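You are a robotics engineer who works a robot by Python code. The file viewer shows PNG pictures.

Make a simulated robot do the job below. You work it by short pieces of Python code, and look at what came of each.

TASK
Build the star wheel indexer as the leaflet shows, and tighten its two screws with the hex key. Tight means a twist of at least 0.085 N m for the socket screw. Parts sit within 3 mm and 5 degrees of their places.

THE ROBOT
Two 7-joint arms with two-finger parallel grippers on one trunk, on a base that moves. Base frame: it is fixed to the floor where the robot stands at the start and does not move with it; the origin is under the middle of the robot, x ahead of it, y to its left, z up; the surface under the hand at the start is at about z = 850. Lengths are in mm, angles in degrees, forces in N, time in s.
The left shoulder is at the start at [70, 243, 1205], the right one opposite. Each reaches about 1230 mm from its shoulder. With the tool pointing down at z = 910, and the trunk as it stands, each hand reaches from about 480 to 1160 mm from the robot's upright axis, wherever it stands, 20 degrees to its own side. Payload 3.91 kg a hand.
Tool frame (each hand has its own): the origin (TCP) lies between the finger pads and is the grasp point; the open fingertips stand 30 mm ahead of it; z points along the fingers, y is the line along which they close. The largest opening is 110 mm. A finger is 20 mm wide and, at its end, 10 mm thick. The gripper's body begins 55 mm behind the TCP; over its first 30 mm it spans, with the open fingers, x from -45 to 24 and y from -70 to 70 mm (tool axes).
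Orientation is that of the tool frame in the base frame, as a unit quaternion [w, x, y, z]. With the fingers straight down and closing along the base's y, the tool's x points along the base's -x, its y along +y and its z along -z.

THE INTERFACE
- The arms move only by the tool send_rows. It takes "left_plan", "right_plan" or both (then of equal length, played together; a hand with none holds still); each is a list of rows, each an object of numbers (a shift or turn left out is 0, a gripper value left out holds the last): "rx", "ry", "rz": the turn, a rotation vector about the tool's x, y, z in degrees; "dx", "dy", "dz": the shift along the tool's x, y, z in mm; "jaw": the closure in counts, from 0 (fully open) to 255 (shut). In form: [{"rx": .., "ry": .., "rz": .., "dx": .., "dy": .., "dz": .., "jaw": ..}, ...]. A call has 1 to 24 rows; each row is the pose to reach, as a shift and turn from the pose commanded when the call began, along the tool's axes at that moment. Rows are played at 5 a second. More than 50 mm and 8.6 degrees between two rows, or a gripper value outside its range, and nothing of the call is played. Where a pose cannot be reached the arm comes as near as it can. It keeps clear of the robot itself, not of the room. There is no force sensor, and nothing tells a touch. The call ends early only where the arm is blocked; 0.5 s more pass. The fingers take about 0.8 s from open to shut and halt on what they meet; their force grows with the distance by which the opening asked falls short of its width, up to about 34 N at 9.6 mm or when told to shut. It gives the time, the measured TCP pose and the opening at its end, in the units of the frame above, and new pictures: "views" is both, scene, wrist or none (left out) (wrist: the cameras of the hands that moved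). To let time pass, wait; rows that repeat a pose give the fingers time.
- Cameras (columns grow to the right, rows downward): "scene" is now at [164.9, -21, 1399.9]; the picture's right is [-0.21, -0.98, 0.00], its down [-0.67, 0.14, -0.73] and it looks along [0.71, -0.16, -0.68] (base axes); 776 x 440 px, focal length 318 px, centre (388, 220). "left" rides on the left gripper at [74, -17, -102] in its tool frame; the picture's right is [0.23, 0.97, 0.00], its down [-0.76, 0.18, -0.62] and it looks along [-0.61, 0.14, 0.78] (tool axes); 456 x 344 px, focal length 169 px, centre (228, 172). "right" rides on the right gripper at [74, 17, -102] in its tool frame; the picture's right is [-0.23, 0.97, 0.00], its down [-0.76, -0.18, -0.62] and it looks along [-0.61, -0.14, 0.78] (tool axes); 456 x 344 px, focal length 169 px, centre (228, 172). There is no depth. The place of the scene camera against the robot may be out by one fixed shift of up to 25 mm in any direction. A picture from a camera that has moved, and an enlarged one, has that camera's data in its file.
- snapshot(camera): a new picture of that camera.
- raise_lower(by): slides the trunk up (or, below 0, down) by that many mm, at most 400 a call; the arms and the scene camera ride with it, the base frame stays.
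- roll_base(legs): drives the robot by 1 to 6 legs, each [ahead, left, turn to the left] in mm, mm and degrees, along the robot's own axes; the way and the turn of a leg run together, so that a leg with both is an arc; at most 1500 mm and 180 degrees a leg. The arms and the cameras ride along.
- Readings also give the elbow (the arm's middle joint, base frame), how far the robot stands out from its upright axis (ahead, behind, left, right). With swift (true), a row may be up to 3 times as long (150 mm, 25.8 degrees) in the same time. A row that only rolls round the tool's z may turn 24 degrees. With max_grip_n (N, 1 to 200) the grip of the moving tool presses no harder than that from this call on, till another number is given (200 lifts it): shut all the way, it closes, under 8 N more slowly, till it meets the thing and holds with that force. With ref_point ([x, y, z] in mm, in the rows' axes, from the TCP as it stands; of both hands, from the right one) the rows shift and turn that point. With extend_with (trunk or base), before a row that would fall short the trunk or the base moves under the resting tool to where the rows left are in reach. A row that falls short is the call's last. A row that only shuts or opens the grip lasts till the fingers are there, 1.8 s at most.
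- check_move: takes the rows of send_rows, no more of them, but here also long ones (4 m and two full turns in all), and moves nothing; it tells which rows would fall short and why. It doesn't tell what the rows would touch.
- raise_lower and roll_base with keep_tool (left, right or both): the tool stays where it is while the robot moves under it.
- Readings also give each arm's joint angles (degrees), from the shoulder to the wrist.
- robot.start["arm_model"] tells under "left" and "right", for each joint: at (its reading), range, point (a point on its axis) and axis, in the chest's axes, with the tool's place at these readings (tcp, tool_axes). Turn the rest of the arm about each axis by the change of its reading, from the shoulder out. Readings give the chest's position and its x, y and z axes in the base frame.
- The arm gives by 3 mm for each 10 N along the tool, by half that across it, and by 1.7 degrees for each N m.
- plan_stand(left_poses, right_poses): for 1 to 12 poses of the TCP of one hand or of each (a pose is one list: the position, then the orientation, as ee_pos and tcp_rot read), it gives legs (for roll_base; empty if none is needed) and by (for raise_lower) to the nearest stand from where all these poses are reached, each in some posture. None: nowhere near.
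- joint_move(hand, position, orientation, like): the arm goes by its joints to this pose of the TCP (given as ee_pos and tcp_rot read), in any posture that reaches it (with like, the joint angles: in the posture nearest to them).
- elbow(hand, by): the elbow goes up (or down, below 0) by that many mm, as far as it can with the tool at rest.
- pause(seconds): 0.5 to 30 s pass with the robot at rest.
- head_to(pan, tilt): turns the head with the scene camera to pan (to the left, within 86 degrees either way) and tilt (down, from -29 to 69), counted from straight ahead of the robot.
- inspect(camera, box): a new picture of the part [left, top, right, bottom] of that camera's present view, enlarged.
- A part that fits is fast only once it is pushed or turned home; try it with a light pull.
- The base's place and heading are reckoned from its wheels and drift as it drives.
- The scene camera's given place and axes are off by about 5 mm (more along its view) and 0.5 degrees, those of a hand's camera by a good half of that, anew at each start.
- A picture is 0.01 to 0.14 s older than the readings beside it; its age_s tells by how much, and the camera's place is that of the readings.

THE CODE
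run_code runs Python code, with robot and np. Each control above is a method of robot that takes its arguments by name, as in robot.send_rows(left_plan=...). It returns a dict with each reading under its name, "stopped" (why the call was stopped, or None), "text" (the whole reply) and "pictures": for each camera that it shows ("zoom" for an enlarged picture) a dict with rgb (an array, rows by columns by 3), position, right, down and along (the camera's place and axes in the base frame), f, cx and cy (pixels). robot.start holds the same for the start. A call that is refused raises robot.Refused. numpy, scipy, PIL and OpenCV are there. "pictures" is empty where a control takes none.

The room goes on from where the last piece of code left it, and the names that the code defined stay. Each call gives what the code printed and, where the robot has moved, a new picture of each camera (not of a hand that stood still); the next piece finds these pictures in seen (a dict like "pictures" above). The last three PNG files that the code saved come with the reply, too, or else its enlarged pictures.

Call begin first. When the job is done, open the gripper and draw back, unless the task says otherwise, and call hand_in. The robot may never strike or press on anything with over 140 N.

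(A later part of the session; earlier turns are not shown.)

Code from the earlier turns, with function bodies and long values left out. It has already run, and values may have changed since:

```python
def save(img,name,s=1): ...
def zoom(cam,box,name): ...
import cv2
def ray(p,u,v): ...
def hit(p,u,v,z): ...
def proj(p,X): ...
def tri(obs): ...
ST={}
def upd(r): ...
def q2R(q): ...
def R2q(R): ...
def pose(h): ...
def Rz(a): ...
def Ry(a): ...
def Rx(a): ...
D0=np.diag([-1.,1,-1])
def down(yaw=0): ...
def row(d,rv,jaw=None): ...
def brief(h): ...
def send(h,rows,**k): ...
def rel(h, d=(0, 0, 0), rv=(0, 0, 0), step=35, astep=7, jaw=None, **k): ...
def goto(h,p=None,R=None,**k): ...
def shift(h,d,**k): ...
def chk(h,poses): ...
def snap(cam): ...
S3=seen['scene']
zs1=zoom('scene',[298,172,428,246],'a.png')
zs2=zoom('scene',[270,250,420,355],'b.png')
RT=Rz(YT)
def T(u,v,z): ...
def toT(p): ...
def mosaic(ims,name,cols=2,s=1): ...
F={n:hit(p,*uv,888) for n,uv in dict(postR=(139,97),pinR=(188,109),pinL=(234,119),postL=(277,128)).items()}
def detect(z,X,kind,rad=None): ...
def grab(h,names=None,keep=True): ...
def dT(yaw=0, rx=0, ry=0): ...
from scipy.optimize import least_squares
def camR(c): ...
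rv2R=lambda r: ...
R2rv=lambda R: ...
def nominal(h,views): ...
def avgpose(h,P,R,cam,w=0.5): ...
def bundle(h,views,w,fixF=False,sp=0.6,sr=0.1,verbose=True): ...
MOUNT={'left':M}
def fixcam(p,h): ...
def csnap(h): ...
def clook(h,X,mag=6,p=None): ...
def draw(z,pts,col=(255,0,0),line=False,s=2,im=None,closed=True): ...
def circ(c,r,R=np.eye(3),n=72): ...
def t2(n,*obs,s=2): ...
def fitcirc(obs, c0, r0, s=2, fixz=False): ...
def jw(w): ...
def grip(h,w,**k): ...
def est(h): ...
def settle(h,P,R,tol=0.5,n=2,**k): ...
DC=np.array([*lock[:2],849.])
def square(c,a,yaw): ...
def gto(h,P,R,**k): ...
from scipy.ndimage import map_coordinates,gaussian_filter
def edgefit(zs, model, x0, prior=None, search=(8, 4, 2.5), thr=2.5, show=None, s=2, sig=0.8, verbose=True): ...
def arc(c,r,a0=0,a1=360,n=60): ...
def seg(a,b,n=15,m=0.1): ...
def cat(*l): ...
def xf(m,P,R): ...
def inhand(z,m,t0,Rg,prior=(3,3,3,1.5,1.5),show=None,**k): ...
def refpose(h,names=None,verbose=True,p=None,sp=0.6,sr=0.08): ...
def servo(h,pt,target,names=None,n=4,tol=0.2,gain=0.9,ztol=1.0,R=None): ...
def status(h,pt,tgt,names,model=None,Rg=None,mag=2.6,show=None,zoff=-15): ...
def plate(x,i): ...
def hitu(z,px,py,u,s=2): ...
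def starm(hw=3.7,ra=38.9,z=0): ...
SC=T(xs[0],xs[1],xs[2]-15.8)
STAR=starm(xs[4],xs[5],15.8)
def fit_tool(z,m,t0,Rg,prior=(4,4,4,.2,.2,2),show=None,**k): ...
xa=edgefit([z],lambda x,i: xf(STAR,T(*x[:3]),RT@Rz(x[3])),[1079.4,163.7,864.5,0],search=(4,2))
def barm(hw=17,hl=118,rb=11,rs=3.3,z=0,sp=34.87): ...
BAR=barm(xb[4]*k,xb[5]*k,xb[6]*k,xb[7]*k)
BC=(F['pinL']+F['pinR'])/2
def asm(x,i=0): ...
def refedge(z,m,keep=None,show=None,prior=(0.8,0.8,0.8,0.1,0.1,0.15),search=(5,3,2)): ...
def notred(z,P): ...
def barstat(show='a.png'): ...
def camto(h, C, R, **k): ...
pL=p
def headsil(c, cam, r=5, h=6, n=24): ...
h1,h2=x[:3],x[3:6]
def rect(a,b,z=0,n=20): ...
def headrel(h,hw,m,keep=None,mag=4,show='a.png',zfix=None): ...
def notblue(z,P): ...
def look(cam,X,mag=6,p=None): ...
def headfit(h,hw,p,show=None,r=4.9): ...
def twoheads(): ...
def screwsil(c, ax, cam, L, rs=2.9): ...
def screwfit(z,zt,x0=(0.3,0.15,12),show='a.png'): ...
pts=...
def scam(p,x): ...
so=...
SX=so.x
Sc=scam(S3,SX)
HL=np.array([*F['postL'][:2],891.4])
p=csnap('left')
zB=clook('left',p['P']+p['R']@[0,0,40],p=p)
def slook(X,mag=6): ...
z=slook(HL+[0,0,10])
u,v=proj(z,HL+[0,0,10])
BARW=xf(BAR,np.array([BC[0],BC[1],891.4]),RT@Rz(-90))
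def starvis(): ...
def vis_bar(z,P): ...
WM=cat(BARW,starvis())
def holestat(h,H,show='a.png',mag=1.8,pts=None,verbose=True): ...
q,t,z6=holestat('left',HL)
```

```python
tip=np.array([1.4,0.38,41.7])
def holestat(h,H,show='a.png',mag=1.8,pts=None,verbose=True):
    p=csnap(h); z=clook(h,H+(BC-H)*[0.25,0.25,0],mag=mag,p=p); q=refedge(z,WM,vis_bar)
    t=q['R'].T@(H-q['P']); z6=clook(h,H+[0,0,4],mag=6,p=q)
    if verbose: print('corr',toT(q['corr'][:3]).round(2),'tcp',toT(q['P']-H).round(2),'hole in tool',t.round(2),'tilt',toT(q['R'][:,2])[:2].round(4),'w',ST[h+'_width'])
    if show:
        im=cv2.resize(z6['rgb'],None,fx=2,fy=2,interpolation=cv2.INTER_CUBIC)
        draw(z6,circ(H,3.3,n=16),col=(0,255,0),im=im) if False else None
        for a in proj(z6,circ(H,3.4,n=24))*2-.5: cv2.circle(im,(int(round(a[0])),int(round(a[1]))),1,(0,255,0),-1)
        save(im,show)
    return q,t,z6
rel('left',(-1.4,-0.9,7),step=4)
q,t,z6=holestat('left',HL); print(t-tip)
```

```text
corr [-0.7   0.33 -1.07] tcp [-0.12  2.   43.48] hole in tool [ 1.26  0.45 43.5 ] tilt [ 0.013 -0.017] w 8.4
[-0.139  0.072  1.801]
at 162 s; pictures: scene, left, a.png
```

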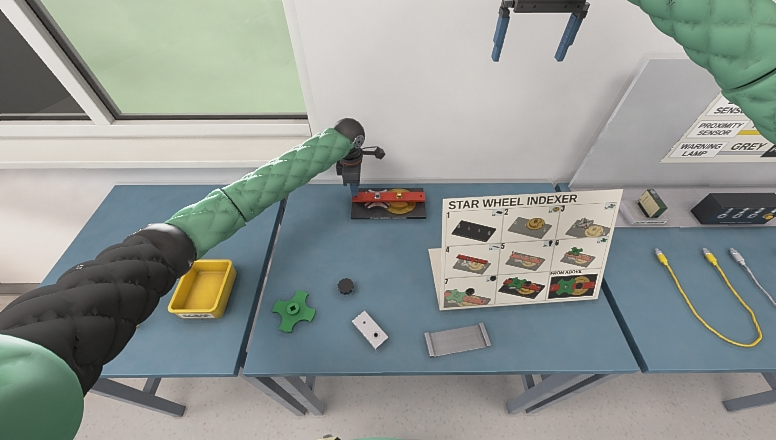

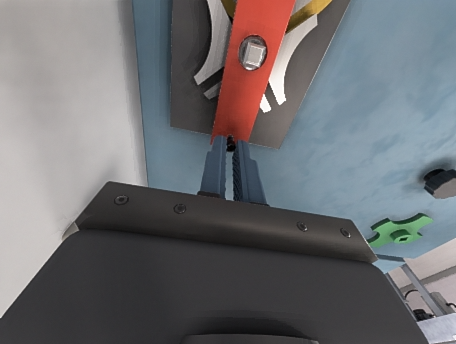

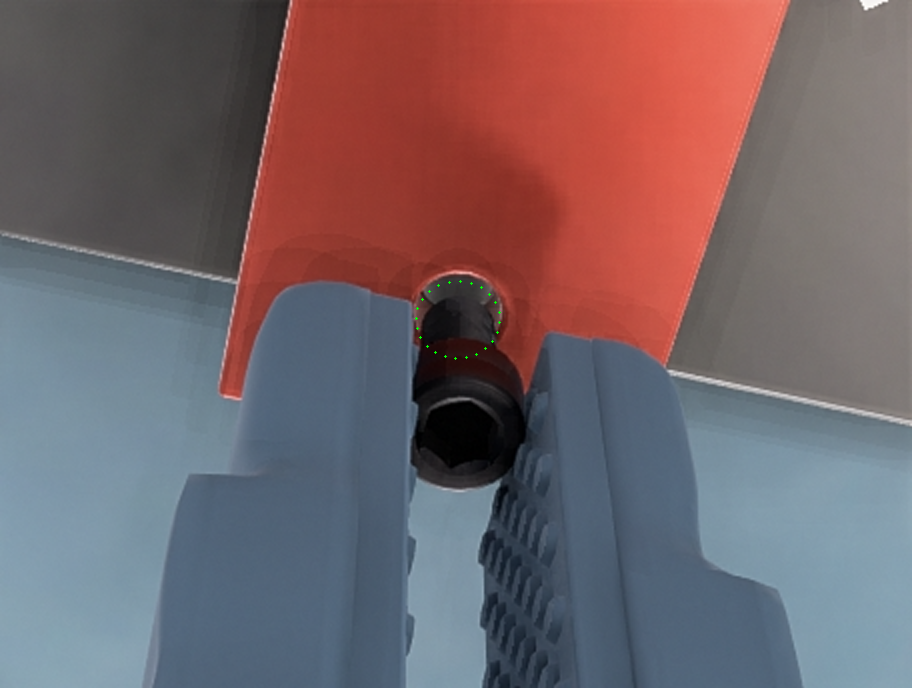

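```python
import inspect as _i
_ls=least_squares
def edgefit(zs,model,x0,prior=None,search=(8,4,2.5),thr=2.5,show=None,s=2,sig=0.8,verbose=True,wd=1.0):
    x=np.array(x0,float); G=[gaussian_filter(z['rgb'].astype(float),(sig,sig,0)) for z in zs]
    for S_ in search:
        data=[]
        for i,z in enumerate(zs):
            P,Tn=model(x,i); uv=proj(z,P); t=proj(z,P+0.1*Tn)-uv; t/=np.linalg.norm(t,axis=1)[:,None]; n=np.stack([-t[:,1],t[:,0]],1)
            ds=np.arange(-S_-1,S_+1.01,0.25); H,W=z['rgb'].shape[:2]
            prof=0
            for k in(-1,0,1):
                q=uv[:,None]+n[:,None]*ds[None,:,None]+k*t[:,None]-0.5
                prof=prof+np.stack([map_coordinates(G[i][...,c],[q[...,1],q[...,0]],order=1,mode='nearest') for c in range(3)],-1)/3
            g=np.linalg.norm(prof[:,8:]-prof[:,:-8],axis=2)/2/1.73; dd=ds[4:-4]
            j=(g*np.exp(-(dd/S_)**2/2)).argmax(1); gm=g[np.arange(len(j)),j]
            off=np.array([ (lambda sl:(dd[sl]*np.clip(g[a,sl]-0.7*gm[a],1e-9,None)).sum()/np.clip(g[a,sl]-0.7*gm[a],1e-9,None).sum())(slice(max(b-5,0),b+6)) for a,b in enumerate(j)])
            ok=(gm>thr)&(j>0)&(j<len(dd)-1)&(uv[:,0]>3)&(uv[:,0]<W-3)&(uv[:,1]>3)&(uv[:,1]<H-3)
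            data.append((uv+n*off[:,None],n,ok))
        def raw(x): return np.concatenate([((proj(z,model(x,i)[0])-data[i][0])*data[i][1]).sum(1)[data[i][2]] for i,z in enumerate(zs)])
        fs=max(0.6,S_/4)
        def res(x):
            r=raw(x); out=[wd*np.sign(r)*fs*np.sqrt(np.log1p((r/fs)**2))]
            if prior is not None: out.append((x-np.array(x0))/np.array(prior)*0.5)
            return np.concatenate(out)
        so=_ls(res,x); x=so.x
    r=raw(x)
    if verbose: print('edgefit n',len(r),'med|r|',np.median(np.abs(r)).round(2),'inl',(np.abs(r)<1).mean().round(2))
    if show:
        ims=[]
        for i,z in enumerate(zs):
            im=cv2.resize(z['rgb'],None,fx=s,fy=s,interpolation=cv2.INTER_CUBIC)
            for a in proj(z,model(x,i)[0])*s-0.5: cv2.circle(im,(int(round(a[0])),int(round(a[1]))),1,(0,255,0),-1)
            ims.append(im)
        mosaic(ims,show,cols=min(2,len(ims)),s=1 if len(ims)==1 else 0.8)
    return x
def refedge(z,m,keep=None,show=None,prior=(0.7,0.7,0.7,0.08,0.08,0.12),search=(5,3,2),wd=0.3):
    h=z['h']; t,Rm=MOUNT[h]
    if keep is not None: k=keep(z,m[0]); m=(m[0][k],m[1][k])
    def model(x,i):
        Rn=z['R']@rv2R(x[3:]); Pn=z['P']+x[:3]; A=z['R']@Rn.T
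        return (m[0]-Pn)@A.T+z['P'],m[1]@A.T
    x=edgefit([z],model,np.zeros(6),prior,show=show,verbose=False,search=search,wd=wd)
    q=dict(z); q['P']=z['P']+x[:3]; q['R']=z['R']@rv2R(x[3:]); Rc=q['R']@Rm
    q.update(position=q['P']+q['R']@t,right=Rc[:,0],down=Rc[:,1],along=Rc[:,2],corr=x,n=len(m[0]))
    return q
q,t,z6=holestat('left',HL); print(t-tip)
```

```text
corr [ 0.09 -0.6  -0.19] tcp [ 0.66  1.06 44.36] hole in tool [ 1.13  0.66 44.35] tilt [0.    0.001] w 8.4
[-0.272  0.284  2.654]
at 162 s; pictures: a.png
```

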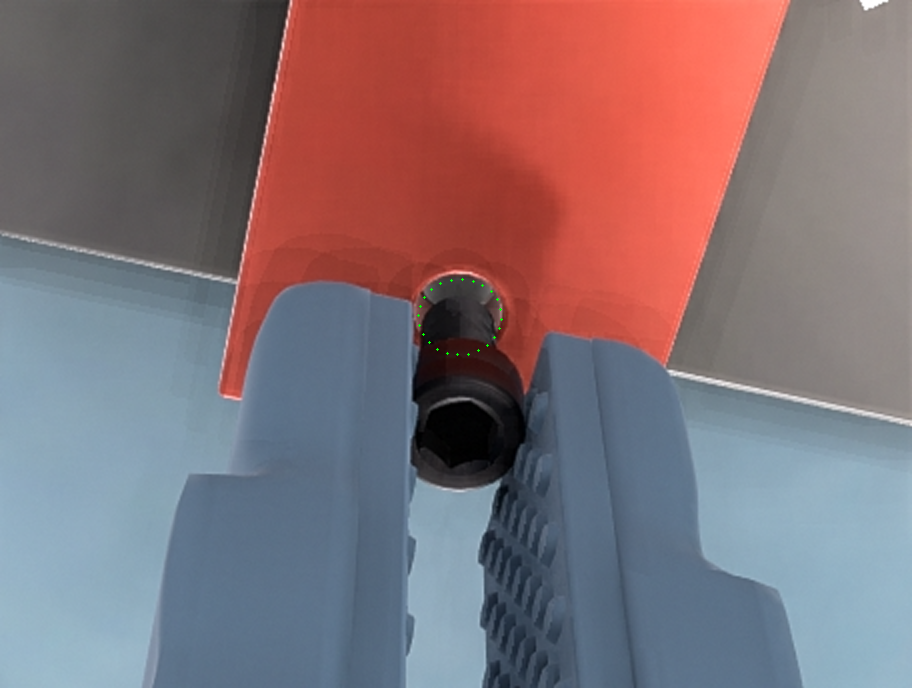

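```python
def crop(z,X,w=110,h=130,s=2.5):
    u,v=proj(z,X).astype(int); H,W=z['rgb'].shape[:2]; u=min(max(u,w//2),W-w//2); v=min(max(v,h//2),H-h//2)
    return cv2.resize(z['rgb'][v-h//2:v+h//2,u-w//2:u+w//2],None,fx=s,fy=s,interpolation=cv2.INTER_CUBIC)
ims=[]
for i in range(3):
    rel('left',(0,0,2)); q,t,z6=holestat('left',HL,show=None); ims.append(crop(z6,q['P']+q['R']@[1,0,34],150,170))
    screwfit(z6,25.0,x0=(1.4,0.38,10.6),show=None)
mosaic(ims,'a.png',cols=3)
```

```text
corr [ 0.04 -0.21  0.21] tcp [ 0.67  1.08 42.36] hole in tool [ 1.11  0.69 42.36] tilt [0.001 0.001] w 8.4
edgefit n 52 med|r| 0.39 inl 0.87
screw [ 1.473  0.405 10.604]
corr [-0.62  0.24 -0.04] tcp [ 0.4   1.06 41.53] hole in tool [ 1.1   0.41 41.53] tilt [0.    0.001] w 8.4
edgefit n 52 med|r| 0.46 inl 0.81
screw [ 1.455  0.36  11.913]
corr [0.03 0.55 0.34] tcp [-0.3   1.18 38.91] hole in tool [ 1.2  -0.23 38.91] tilt [0.002 0.001] w 8.4
edgefit n 52 med|r| 0.39 inl 0.83
screw [ 1.477  0.391 10.538]
at 164 s; pictures: scene, left, a.png
```

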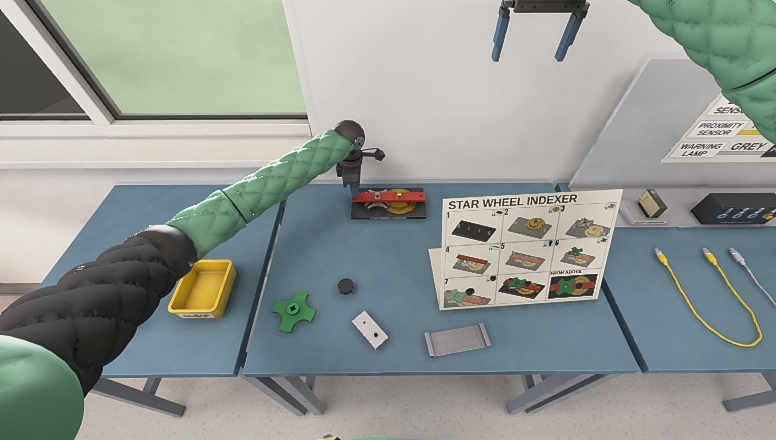

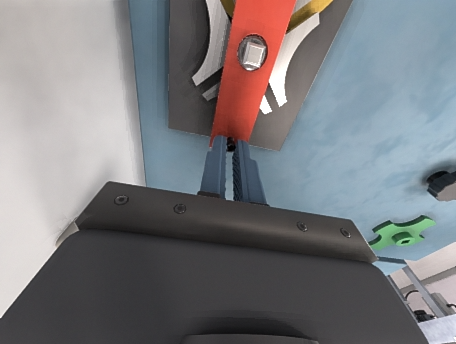

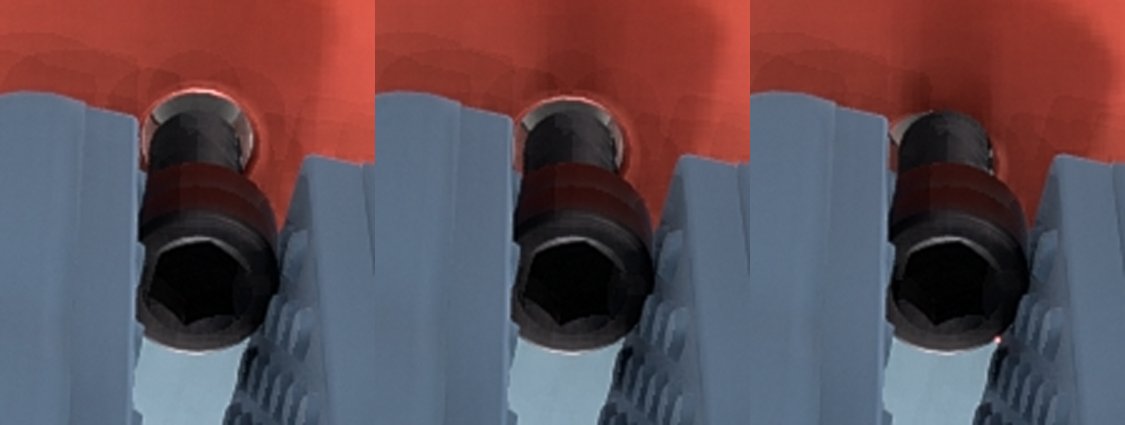

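```python
ims=[]
for d in ((0,-0.3,2),(0,0,2)):
    rel('left',d); q,t,z6=holestat('left',HL,show=None); ims.append(crop(z6,q['P']+q['R']@[1,0,34],150,170)); print(toT(pose('left')[0]-HL))
    screwfit(z6,25.0,x0=(1.4,0.38,10.6),show=None)
mosaic(ims,'a.png',cols=3)
```

```text
corr [-0.22  0.19 -0.13] tcp [ 0.08  1.29 37.84] hole in tool [ 1.3   0.07 37.84] tilt [-0.  0.] w 8.4
[-0.485  1.42  38.8  ]
edgefit n 51 med|r| 0.47 inl 0.8
screw [1.479 0.307 8.899]
corr [-0.12 -0.77 -0.23] tcp [ 0.36  1.1  35.36] hole in tool [ 1.14  0.39 35.36] tilt [0.001 0.001] w 8.4
[-0.907  2.054 35.8  ]
edgefit n 39 med|r| 0.32 inl 0.77
screw [ 1.569  0.446 14.245]
at 165 s; pictures: scene, left, a.png
```

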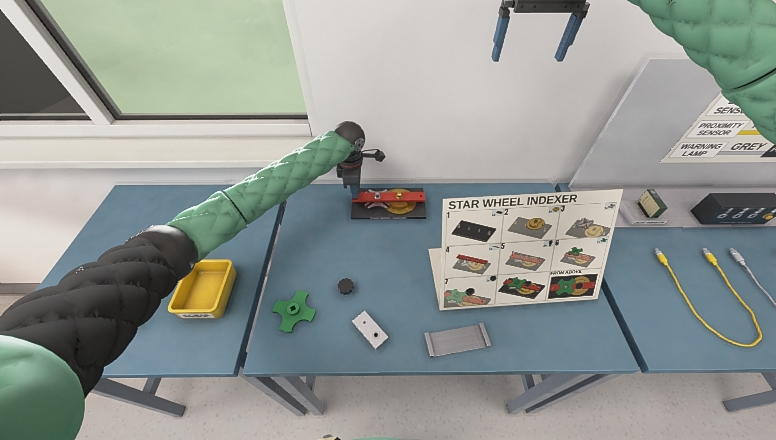

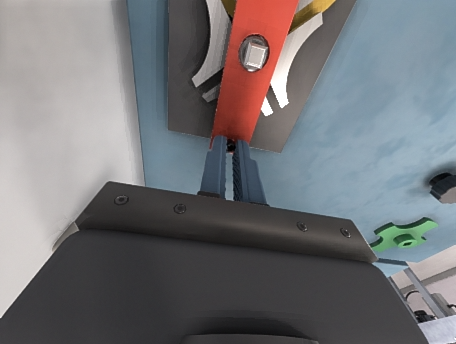

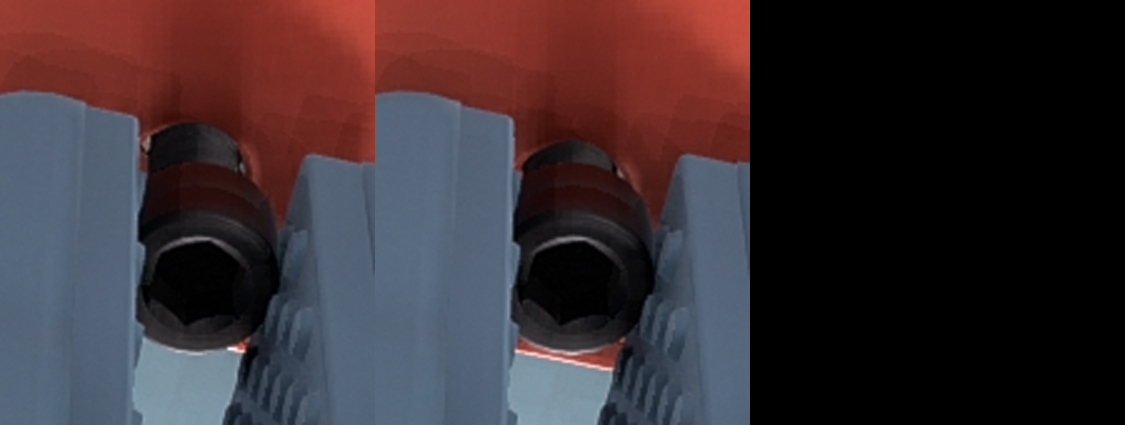

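```python
ims=[]; zp=t[2]
for i in range(4):
    rel('left',(0,0,1.2)); q,t,z6=holestat('left',HL,show=None); ims.append(crop(z6,q['P']+q['R']@[1,0,34],150,170)); print(toT(pose('left')[0]-HL))
    if i>0 and zp-t[2]<0.3: break
    zp=t[2]
mosaic(ims,'a.png',cols=4)
```

```text
corr [-0.1  -0.66 -0.03] tcp [ 0.59  0.92 35.08] hole in tool [ 0.97  0.62 35.08] tilt [0.001 0.001] w 8.4
[-0.754  1.777 35.3  ]
corr [-0.19 -0.61  0.1 ] tcp [ 0.75  0.89 33.15] hole in tool [ 0.97  0.75 33.15] tilt [-0.     0.003] w 8.4
[-0.478  1.93  33.6  ]
corr [-0.53 -0.58 -0.08] tcp [ 0.23  1.61 32.8 ] hole in tool [ 1.79  0.26 32.79] tilt [0.001 0.005] w 8.4
[ 0.316  2.585 33.   ]
corr [-0.48 -0.48 -0.12] tcp [ 0.21  1.63 32.7 ] hole in tool [ 1.77  0.25 32.69] tilt [0.001 0.004] w 8.4
[ 0.218  2.567 33.   ]
at 166 s; pictures: scene, a.png
```

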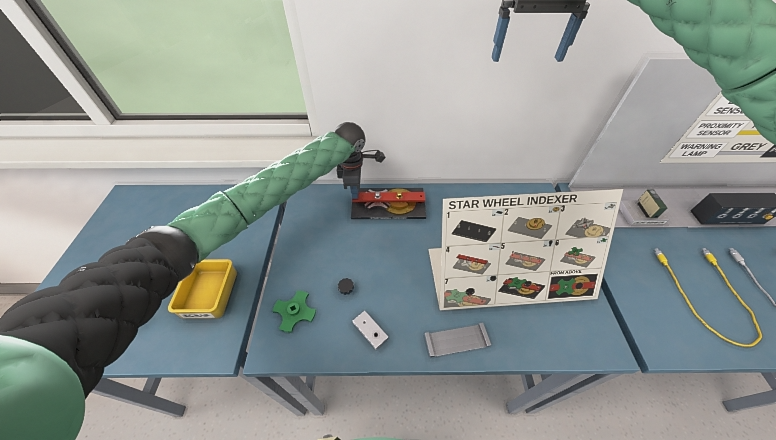

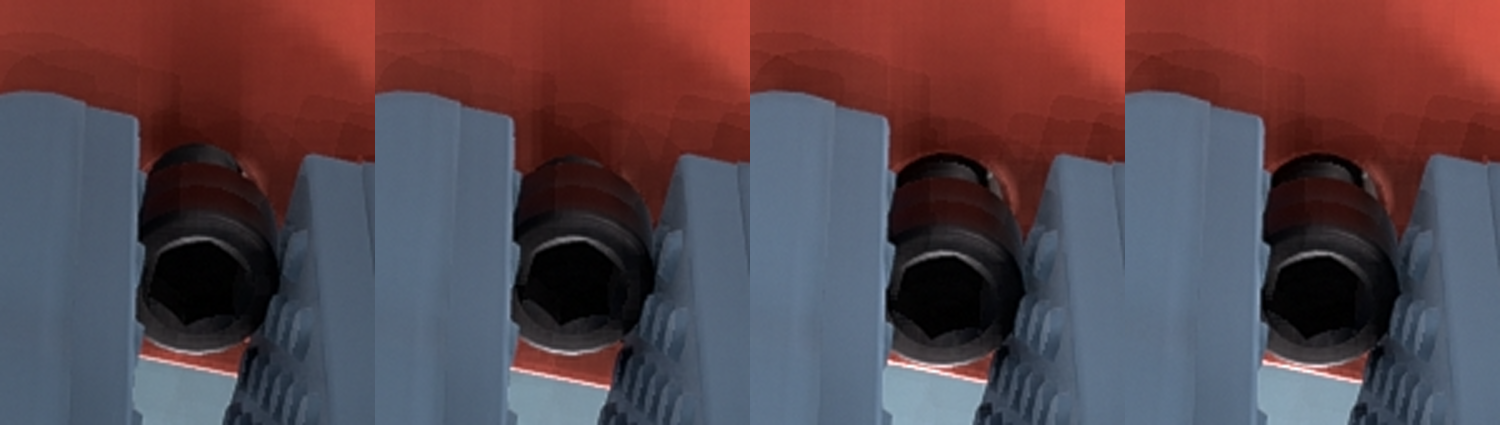

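```python
def spin(h,ang,ref=(0,0,0),dz=0,astep=15,**k):
    n=int(np.ceil(abs(ang)/astep)); assert n<=24
    rows=[row((0,0,dz*(i+1)/n),(0,0,ang*(i+1)/n)) for i in range(n)]
    return send(h,rows,ref_point=[float(a) for a in ref],**k)
ims=[]
for i in range(2):
    r=spin('left',90,(1.0,0.2,0),astep=12); print(brief('left'))
    q,t,z6=holestat('left',HL,show=None); ims.append(crop(z6,q['P']+q['R']@[1,0,34],200,170))
    if i==0: z=slook(HL+[0,0,10]); u,v=proj(z,HL+[0,0,10]); save(z['rgb'][int(v)-70:int(v)+70,int(u)-100:int(u)+100],'b.png',5)
mosaic(ims,'a.png',cols=2)
```

```text
left t=168.4 p=[1105.6   32.8  923.7] rpy=[  0.06  -0.68 -10.44] w=8.4 q=[56.6, 25.1, -73.3, 76.6, 59.7, -83.5, 48.9] el=[811.0, 445.2, 1188.3]
corr [-1.02 -0.34 -0.14] tcp [ 1.36  0.16 32.16] hole in tool [ 1.69 -0.18 32.15] tilt [0.01  0.001] w 8.4
left t=170.3 p=[1103.5   31.5  922.3] rpy=[   0.51   -0.28 -100.39] w=8.5 q=[62.6, 26.3, -83.5, 76.9, 66.7, -77.9, -38.2] el=[834.1, 451.7, 1233.0]
corr [-0.37 -0.34  0.29] tcp [-0.08 -0.22 31.78] hole in tool [ 0.41 -0.21 31.78] tilt [ 0.009 -0.006] w 8.5
at 170 s; pictures: scene, left, b.png, a.png
```

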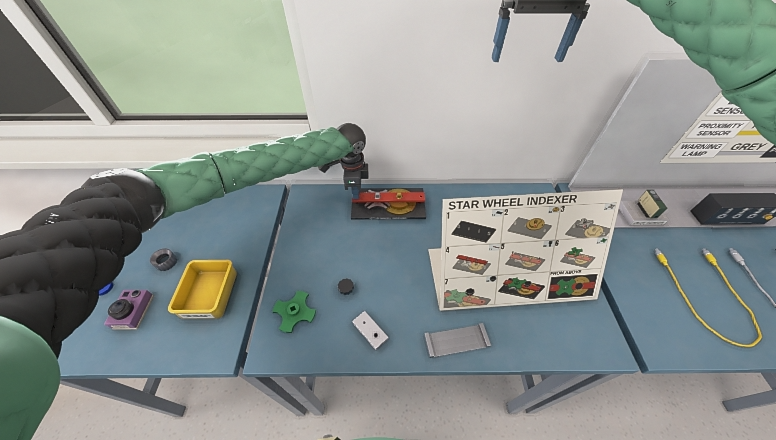

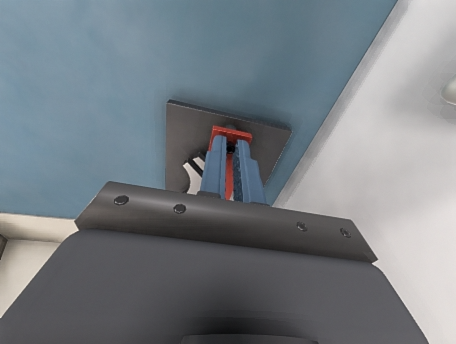

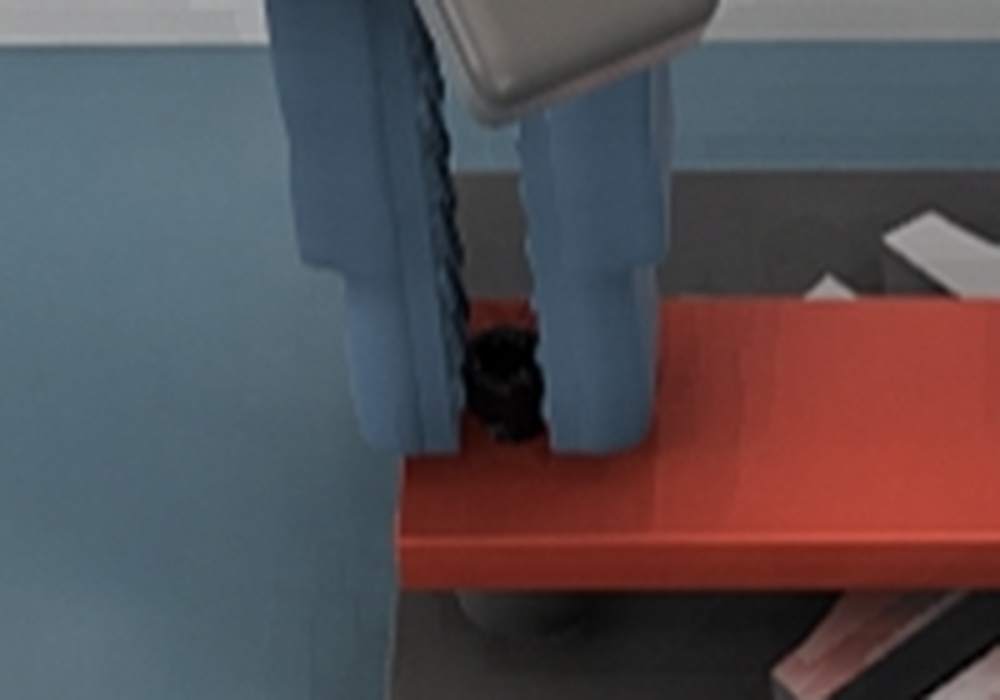

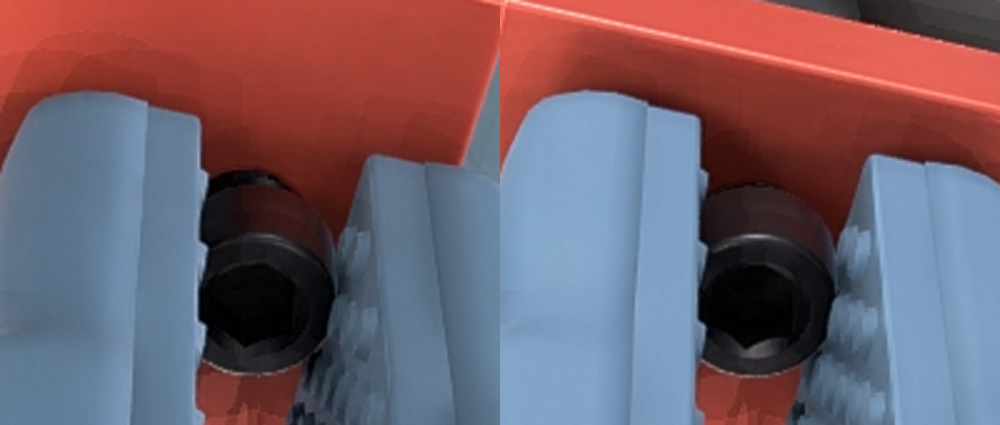

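```python
rel('left',(0,0,-1.0))
grip('left',22); print(brief('left'))
q,t,z6=holestat('left',HL,show=None)
rel('left',(0,0,-15),step=8)
gto('left',HL+[0,0,50],dT(0),astep=8,jaw=jw(50))
gto('left',HL+T(-50,0,40),dT(0,ry=-35),step=15)
def headz(h,H,z0=10,show='a.png',mag=1.8):
    p=csnap(h); z=clook(h,H+(BC-H)*[0.25,0.25,0],mag=mag,p=p); q=refedge(z,WM,vis_bar)
    z6=clook(h,H+[0,0,4],mag=6,p=q)
    a=np.degrees(np.arctan2(*(q['position']-H)[[1,0]]))
    x=edgefit([z6],lambda x,i: cat(arc(H+[x[0],x[1],x[2]-0.3],4.9,a+100,a+260,20),arc(H+[x[0],x[1],x[2]-6],4.9,a-80,a+80,20)),[0,0,z0],prior=(.15,.15,5),search=(8,4,2),show=show,verbose=False,wd=0.3)
    print('corr',toT(q['corr'][:3]).round(2),'head',toT(x).round(2)); return q,x,z6
q,x,z6=headz('left',HL); save(z6['rgb'],'b.png',2)
```

```text
left t=171.3 p=[1103.5   33.   924. ] rpy=[   0.38    0.28 -100.55] w=22.8 q=[62.8, 26.2, -83.7, 76.8, 66.5, -78.3, -38.1] el=[830.5, 449.1, 1234.5]
corr [ 0.21 -0.04  0.07] tcp [-0.37  0.73 32.66] hole in tool [-0.88  0.13 32.66] tilt [0.007 0.005] w 22.8
at [1078.68  231.67  940.08] err [-0.7  -1.65 -1.32] rot [-0.22  0.24  0.23] w 49.7
at [1027.65  234.35  932.15] err [-1.73  1.03  0.75] rot [ 0.11  0.04 -0.04] w 49.7
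corr [-0.11 -0.19  0.45] head [-0.01  0.1   9.58]
at 177 s; pictures: scene, left, a.png, b.png
```

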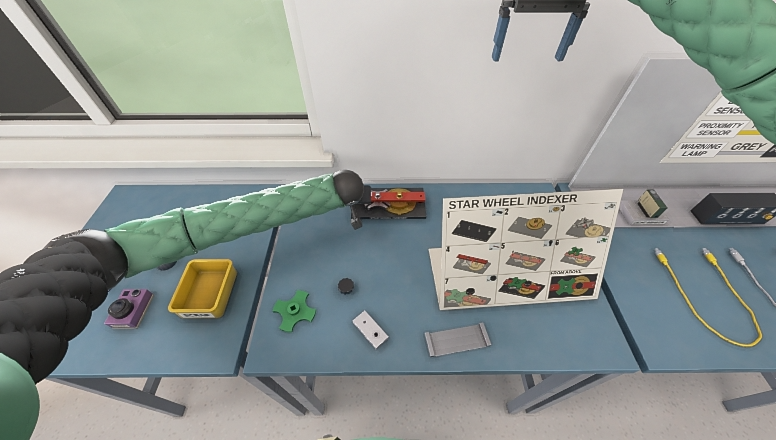

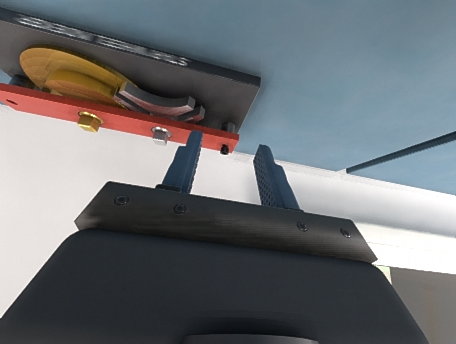

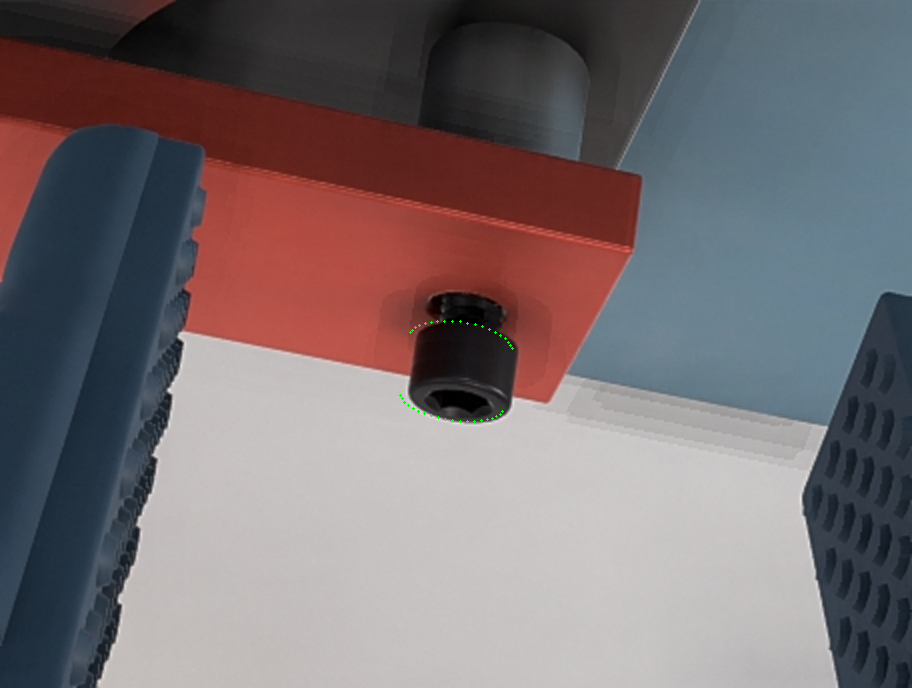

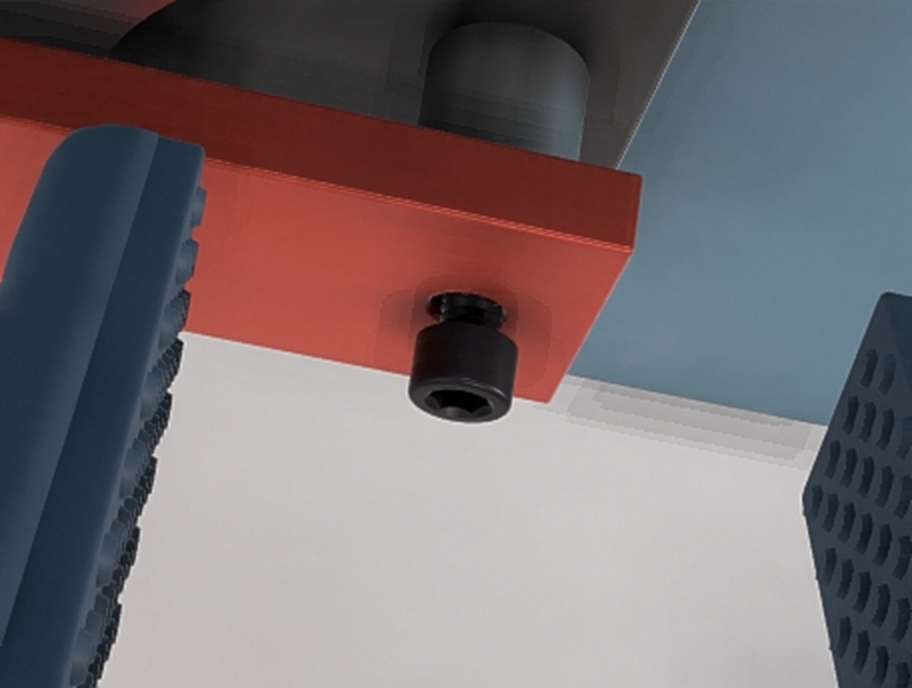

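```python
def center(h,H,target,n=3,tol=0.45,ztol=0.7):
    # bring world point H to 'target' in the tool frame, by the picture
    for i in range(n+1):
        q,t,z6=holestat(h,H,show=None,verbose=False); e=t-np.array(target)
        if i==n or (np.linalg.norm(e[:2])<tol and abs(e[2])<ztol): break
        d=np.sign(e)*np.maximum(abs(e)-0.35,abs(e)*0.4); rel(h,d,step=6)
    print('  centred',t.round(2),'after',i); return q,t,z6
def stroke(H,gap,y0=105,ang=240,force=8,zf=None):
    zt=max(gap+6-4.8,1.3)+30.5 if zf is None else zf
    P,R=est('left'); 
    n=int(np.ceil(abs(R2rv(R.T@dT(y0)))[2]/20))
    cur=np.degrees(np.arctan2(*(RT.T@R@D0.T)[[1,0],0]))
    if abs(cur-y0)>3: spin('left',cur-y0,astep=20)
    gto('left',H+[0,0,zt+1],dT(y0),step=8)
    q,t,z6=center('left',H,(0.3,0.15,zt))
    grip('left',0,max_grip_n=force); w0=ST['left_width']
    p=csnap('left'); a=crop(clook('left',p['P']+p['R']@[1,0,28],p=p),p['P']+p['R']@[1,0,27],110,110)
    r=spin('left',ang,(0.3,0.1,0),dz=ang/360,astep=12); print('  ',brief('left'),'w0',w0)
    p=csnap('left'); b=crop(clook('left',p['P']+p['R']@[1,0,28],p=p),p['P']+p['R']@[1,0,27],110,110)
    grip('left',22,max_grip_n=20)
    rel('left',(0,0,-3))
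    return [a,b]
gto('left',HL+[0,0,50],dT(0),step=15,jaw=jw(22))
ims=stroke(HL,3.6)
ims+=stroke(HL,2.95)
mosaic(ims,'a.png',cols=4)
```

```text
at [1081.92  232.36  940.71] err [ 2.55 -0.97 -0.69] rot [-0.13  0.   -0.17] w 22.2
at [1079.51  233.17  927.55] err [ 0.14 -0.15 -0.15] rot [-0.13 -0.27  0.13] w 22.2
  centred [ 0.12  0.43 35.99] after 2
   left t=187.6 p=[1102.6   33.   926.1] rpy=[   0.36    0.01 -145.92] w=8.2 q=[66.4, 26.7, -89.3, 77.1, 70.7, -75.1, -82.5] el=[844.3, 450.7, 1258.9] w0 8.2
at [1078.75  233.16  926.58] err [-0.62 -0.16 -0.47] rot [-0.13 -0.13  0.3 ] w 22.1
  centred [-0.14  0.11 35.2 ] after 1
   left t=199.1 p=[1101.9   32.4  924.5] rpy=[   0.29    0.15 -145.81] w=8.3 q=[66.5, 26.7, -89.5, 77.2, 70.7, -75.0, -82.2] el=[843.5, 454.0, 1259.4] w0 8.3
at 201 s; pictures: scene, left, a.png
```

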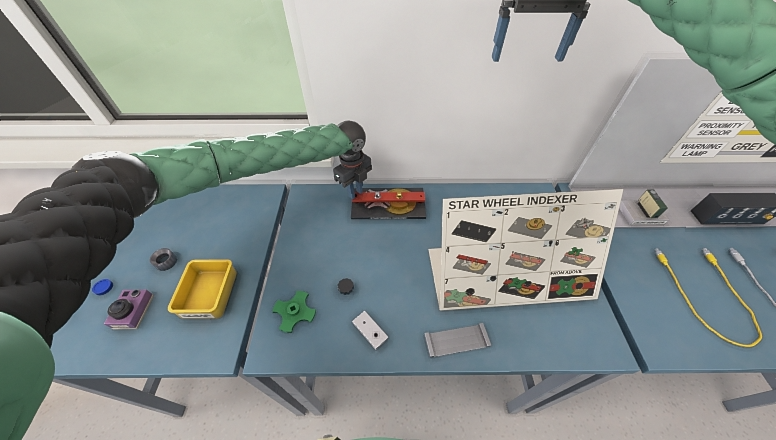

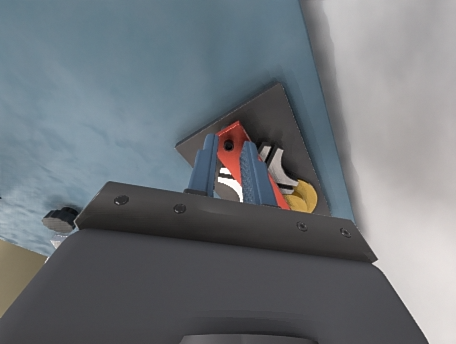

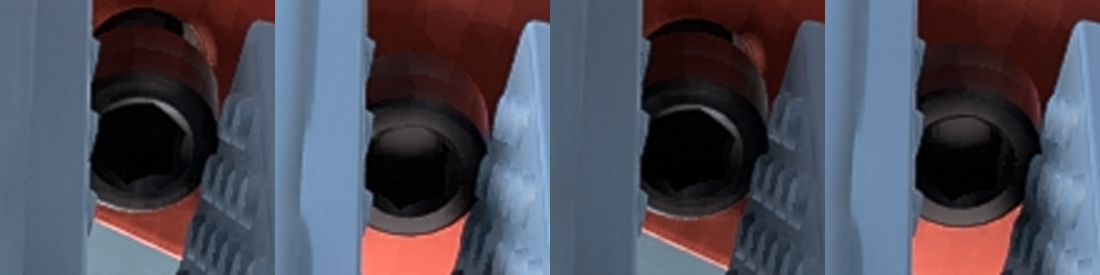

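```python
def sideview(H,z0):
    rel('left',(0,0,-12),step=8)
    P,R=est('left'); cur=np.degrees(np.arctan2(*(RT.T@R@D0.T)[[1,0],0]))
    if abs(cur)>3: spin('left',cur,astep=20)
    goto('left',H+T(-15,0,50),dT(0,ry=-10),jaw=jw(50),step=15)
    gto('left',H+T(-50,0,40),dT(0,ry=-35),step=15)
    return headz('left',H,z0)
q,x,z6=sideview(HL,8.4)
```

```text
at [1031.42  232.93  930.99] err [ 2.05 -0.39 -0.41] rot [ 0.39 -0.28  0.06] w 50.2
corr [-0.57 -0.05 -0.07] head [-0.01  0.11  8.43]
at 207 s; pictures: scene, left, a.png
```

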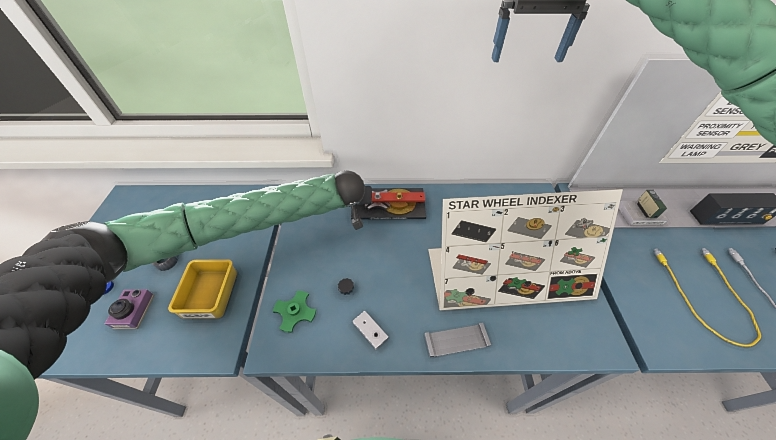

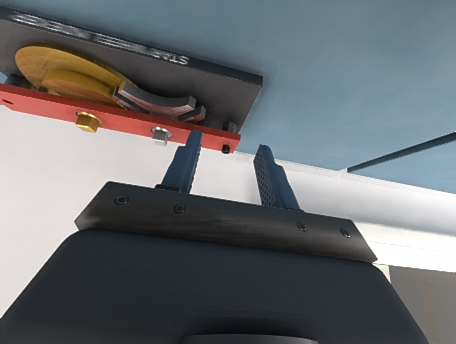

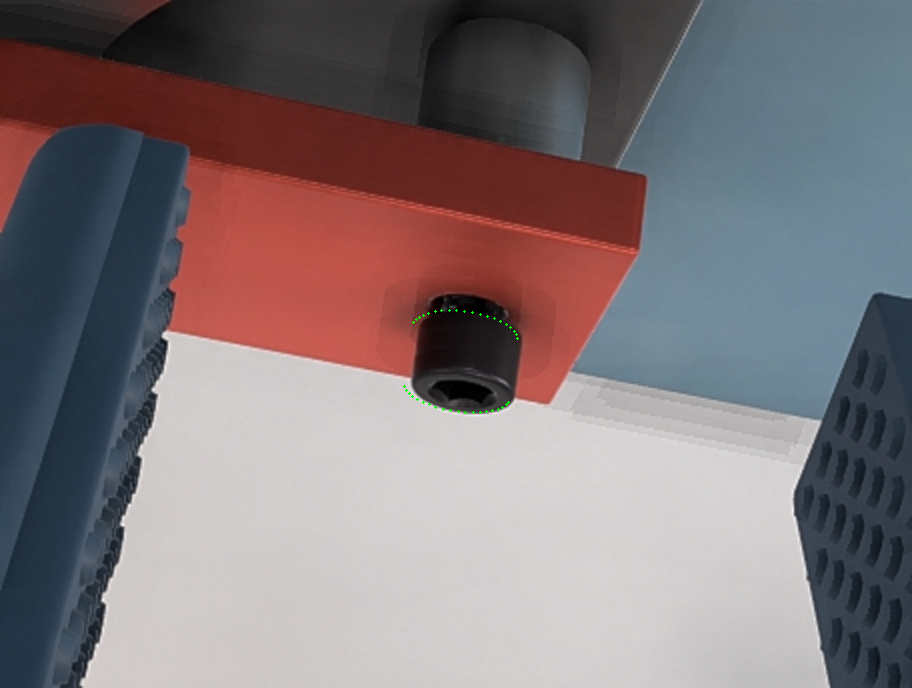

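```python
gto('left',HL+[0,0,50],dT(0),step=15,jaw=jw(22))
ims=stroke(HL,2.3)
ims+=stroke(HL,1.65)
mosaic(ims,'b.png',cols=4)
q,x,z6=sideview(HL,7.1)
```

```text
at [1078.78  231.97  940.18] err [-0.59 -1.35 -1.22] rot [-0.18  0.16 -0.02] w 22.1
at [1079.09  232.76  925.76] err [-0.29 -0.56 -0.64] rot [ 0.26 -0.04 -0.37] w 22.1
  centred [ 0.44 -0.26 33.69] after 3
   left t=217.7 p=[1103.    33.9  925.4] rpy=[   0.46    0.34 -145.81] w=8.5 q=[67.1, 26.7, -90.8, 77.3, 71.1, -74.0, -81.8] el=[845.1, 451.5, 1265.3] w0 8.4
at [1080.06  232.34  926.18] err [ 0.69 -0.98  0.43] rot [-0.17 -0.16 -0.17] w 21.9
  centred [ 0.   -0.12 33.19] after 3
   left t=229.8 p=[1103.1   31.5  924.7] rpy=[   0.4    -0.24 -146.06] w=8.0 q=[67.1, 26.7, -90.8, 77.1, 71.7, -74.0, -82.4] el=[847.6, 452.2, 1266.1] w0 8.0
at [1028.53  233.61  931.17] err [-0.84  0.29 -0.23] rot [0.04 0.2  0.16] w 49.9
corr [-0.08  0.28  0.66] head [-0.02  0.12  6.53]
at 236 s; pictures: scene, b.png, a.png
```

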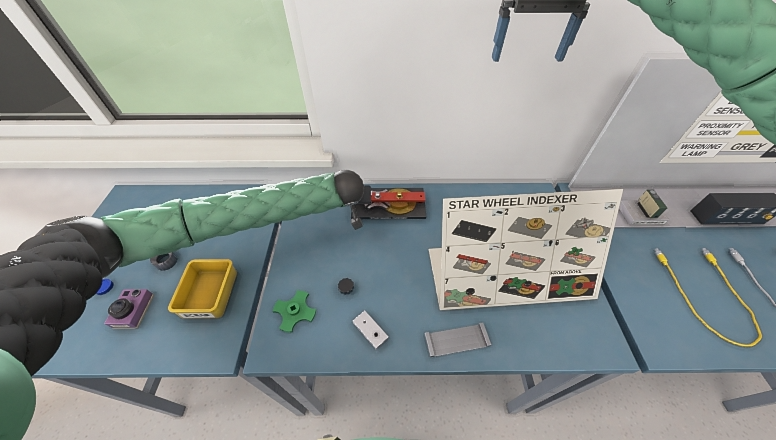

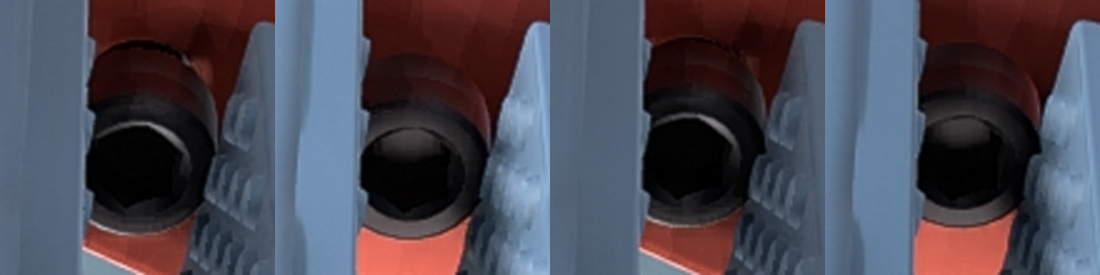

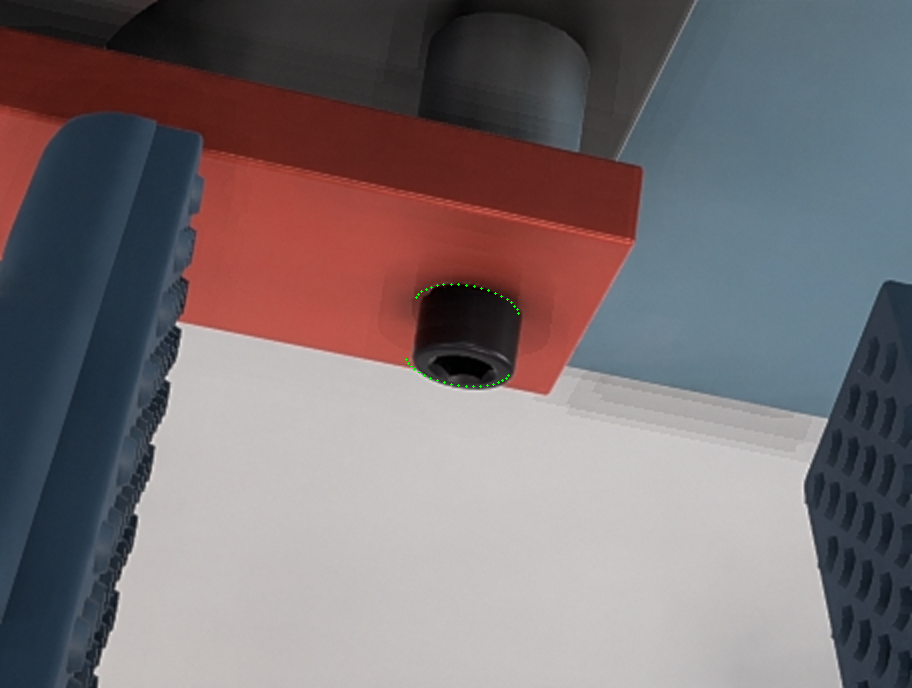

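```python
gto('left',HL+[0,0,50],dT(0),step=15,jaw=jw(22))
ims=stroke(HL,0.85,y0=90,ang=150,force=6)
mosaic(ims,'b.png',cols=4)
q,x,z6=sideview(HL,6.4); zL_side=z6
goto('left',T(950,230,985),dT(-10),step=25,jaw=jw(26))
goto('left',T(650,170,960),dT(-48),step=35)
gto('left',[h1[0],h1[1],908],dT(-48),step=15)
p=csnap('left'); z=clook('left',h1,mag=3,p=p); save(z['rgb'],'c.png',2)
```

```text
at [1080.29  233.81  942.38] err [0.91 0.49 0.98] rot [-0.07  0.14  0.07] w 22.0
at [1079.04  233.61  925.83] err [-0.33  0.29  0.88] rot [-0.15 -0.11 -0.15] w 22.0
  centred [ 0.26 -0.11 32.26] after 1
   left t=245.5 p=[1102.8   34.1  923.4] rpy=[  0.35   0.11 -70.94] w=7.9 q=[63.9, 26.5, -85.2, 77.1, 67.8, -77.7, -8.2] el=[836.1, 451.9, 1241.3] w0 8.3
at [1028.76  233.27  930.17] err [-0.62 -0.05 -1.23] rot [-0.11  0.12 -0.23] w 50.0
corr [-0.22  0.36  0.53] head [-0.01  0.12  6.43]
at [641.77 160.58 906.14] err [-0.14 -0.13 -1.86] rot [0.26 0.35 0.36] w 25.8
at 256 s; pictures: scene, left, b.png, a.png, c.png
```

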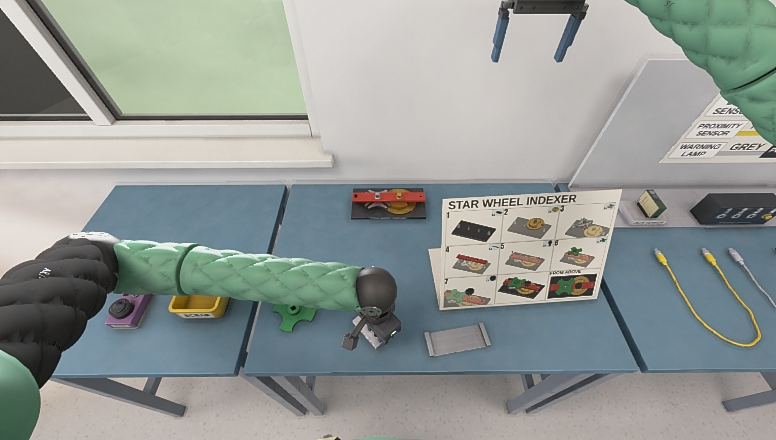

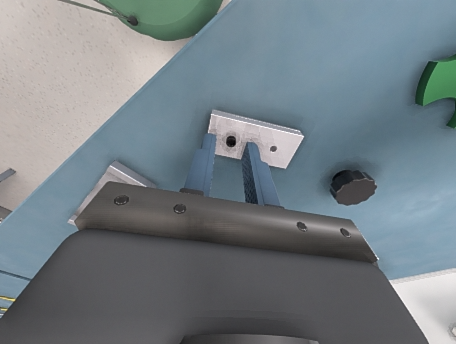

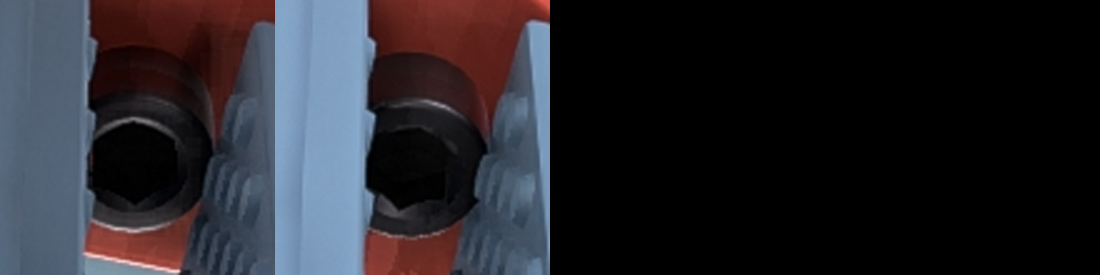

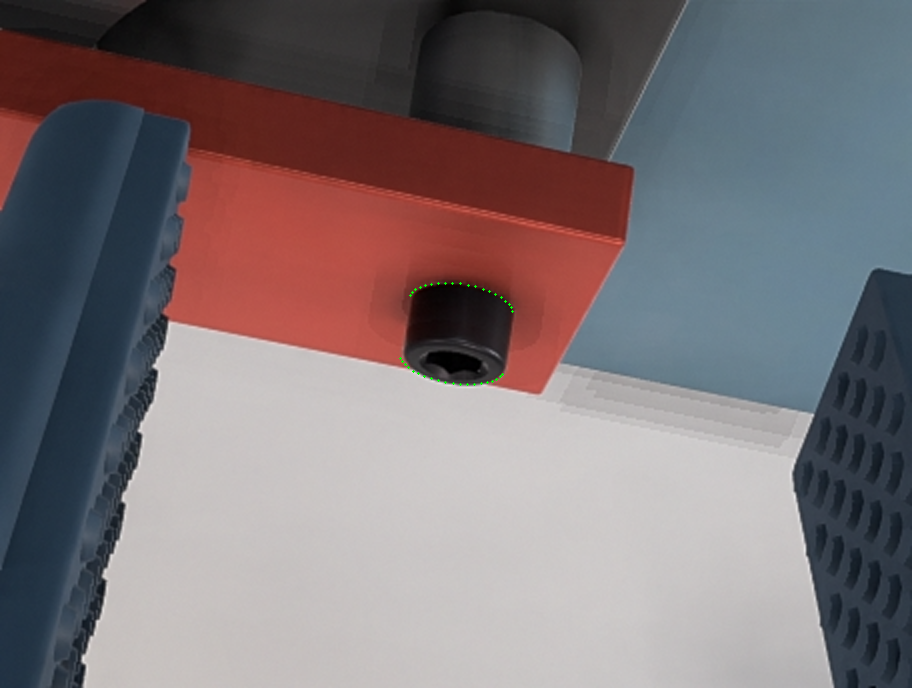

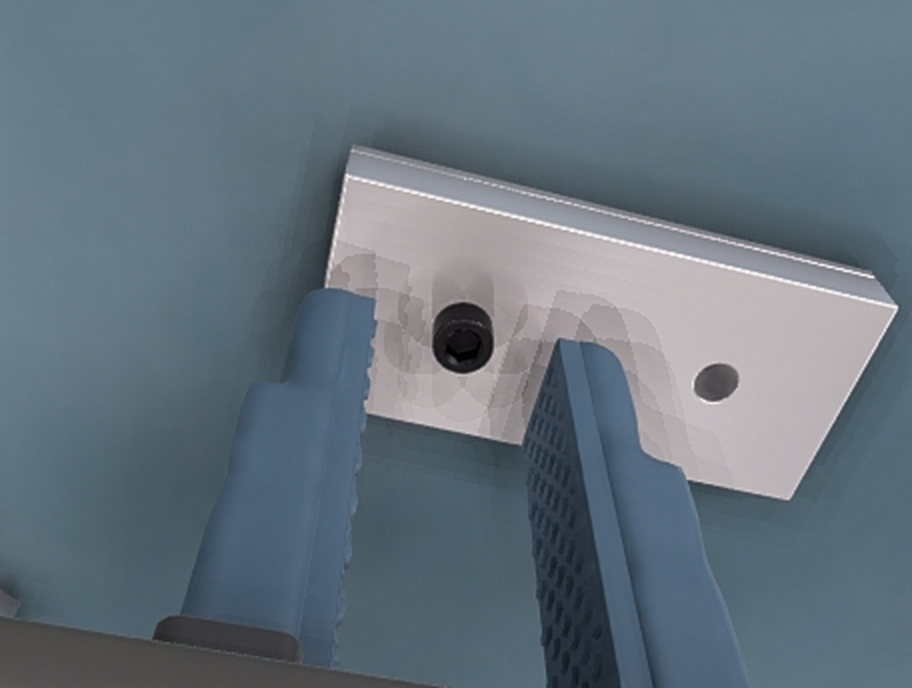

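```python
def headtool(hw):
    p=csnap('left'); b,z6=headfit('left',hw,p,'a.png'); t=p['R'].T@(b-p['P']); print('in tool',t,toT(b),'tcp z',p['P'][2]); return t,b
hw=np.array([*h1[:2],870.3]); t,hw=headtool(hw)
e=t-[0.2,0.15,25.0]; rel('left',np.sign(e)*np.maximum(abs(e)-0.35,abs(e)*0.4),step=6)
t,hw=headtool(hw)
```

```text
in tool [ 0.712  1.532 35.841] [642.197 162.298 870.3  ] tcp z 906.137542119767
in tool [ 0.5   -0.449 25.643] [642.133 163.098 870.3  ] tcp z 895.938649325434
at 257 s; pictures: scene, left, a.png
```

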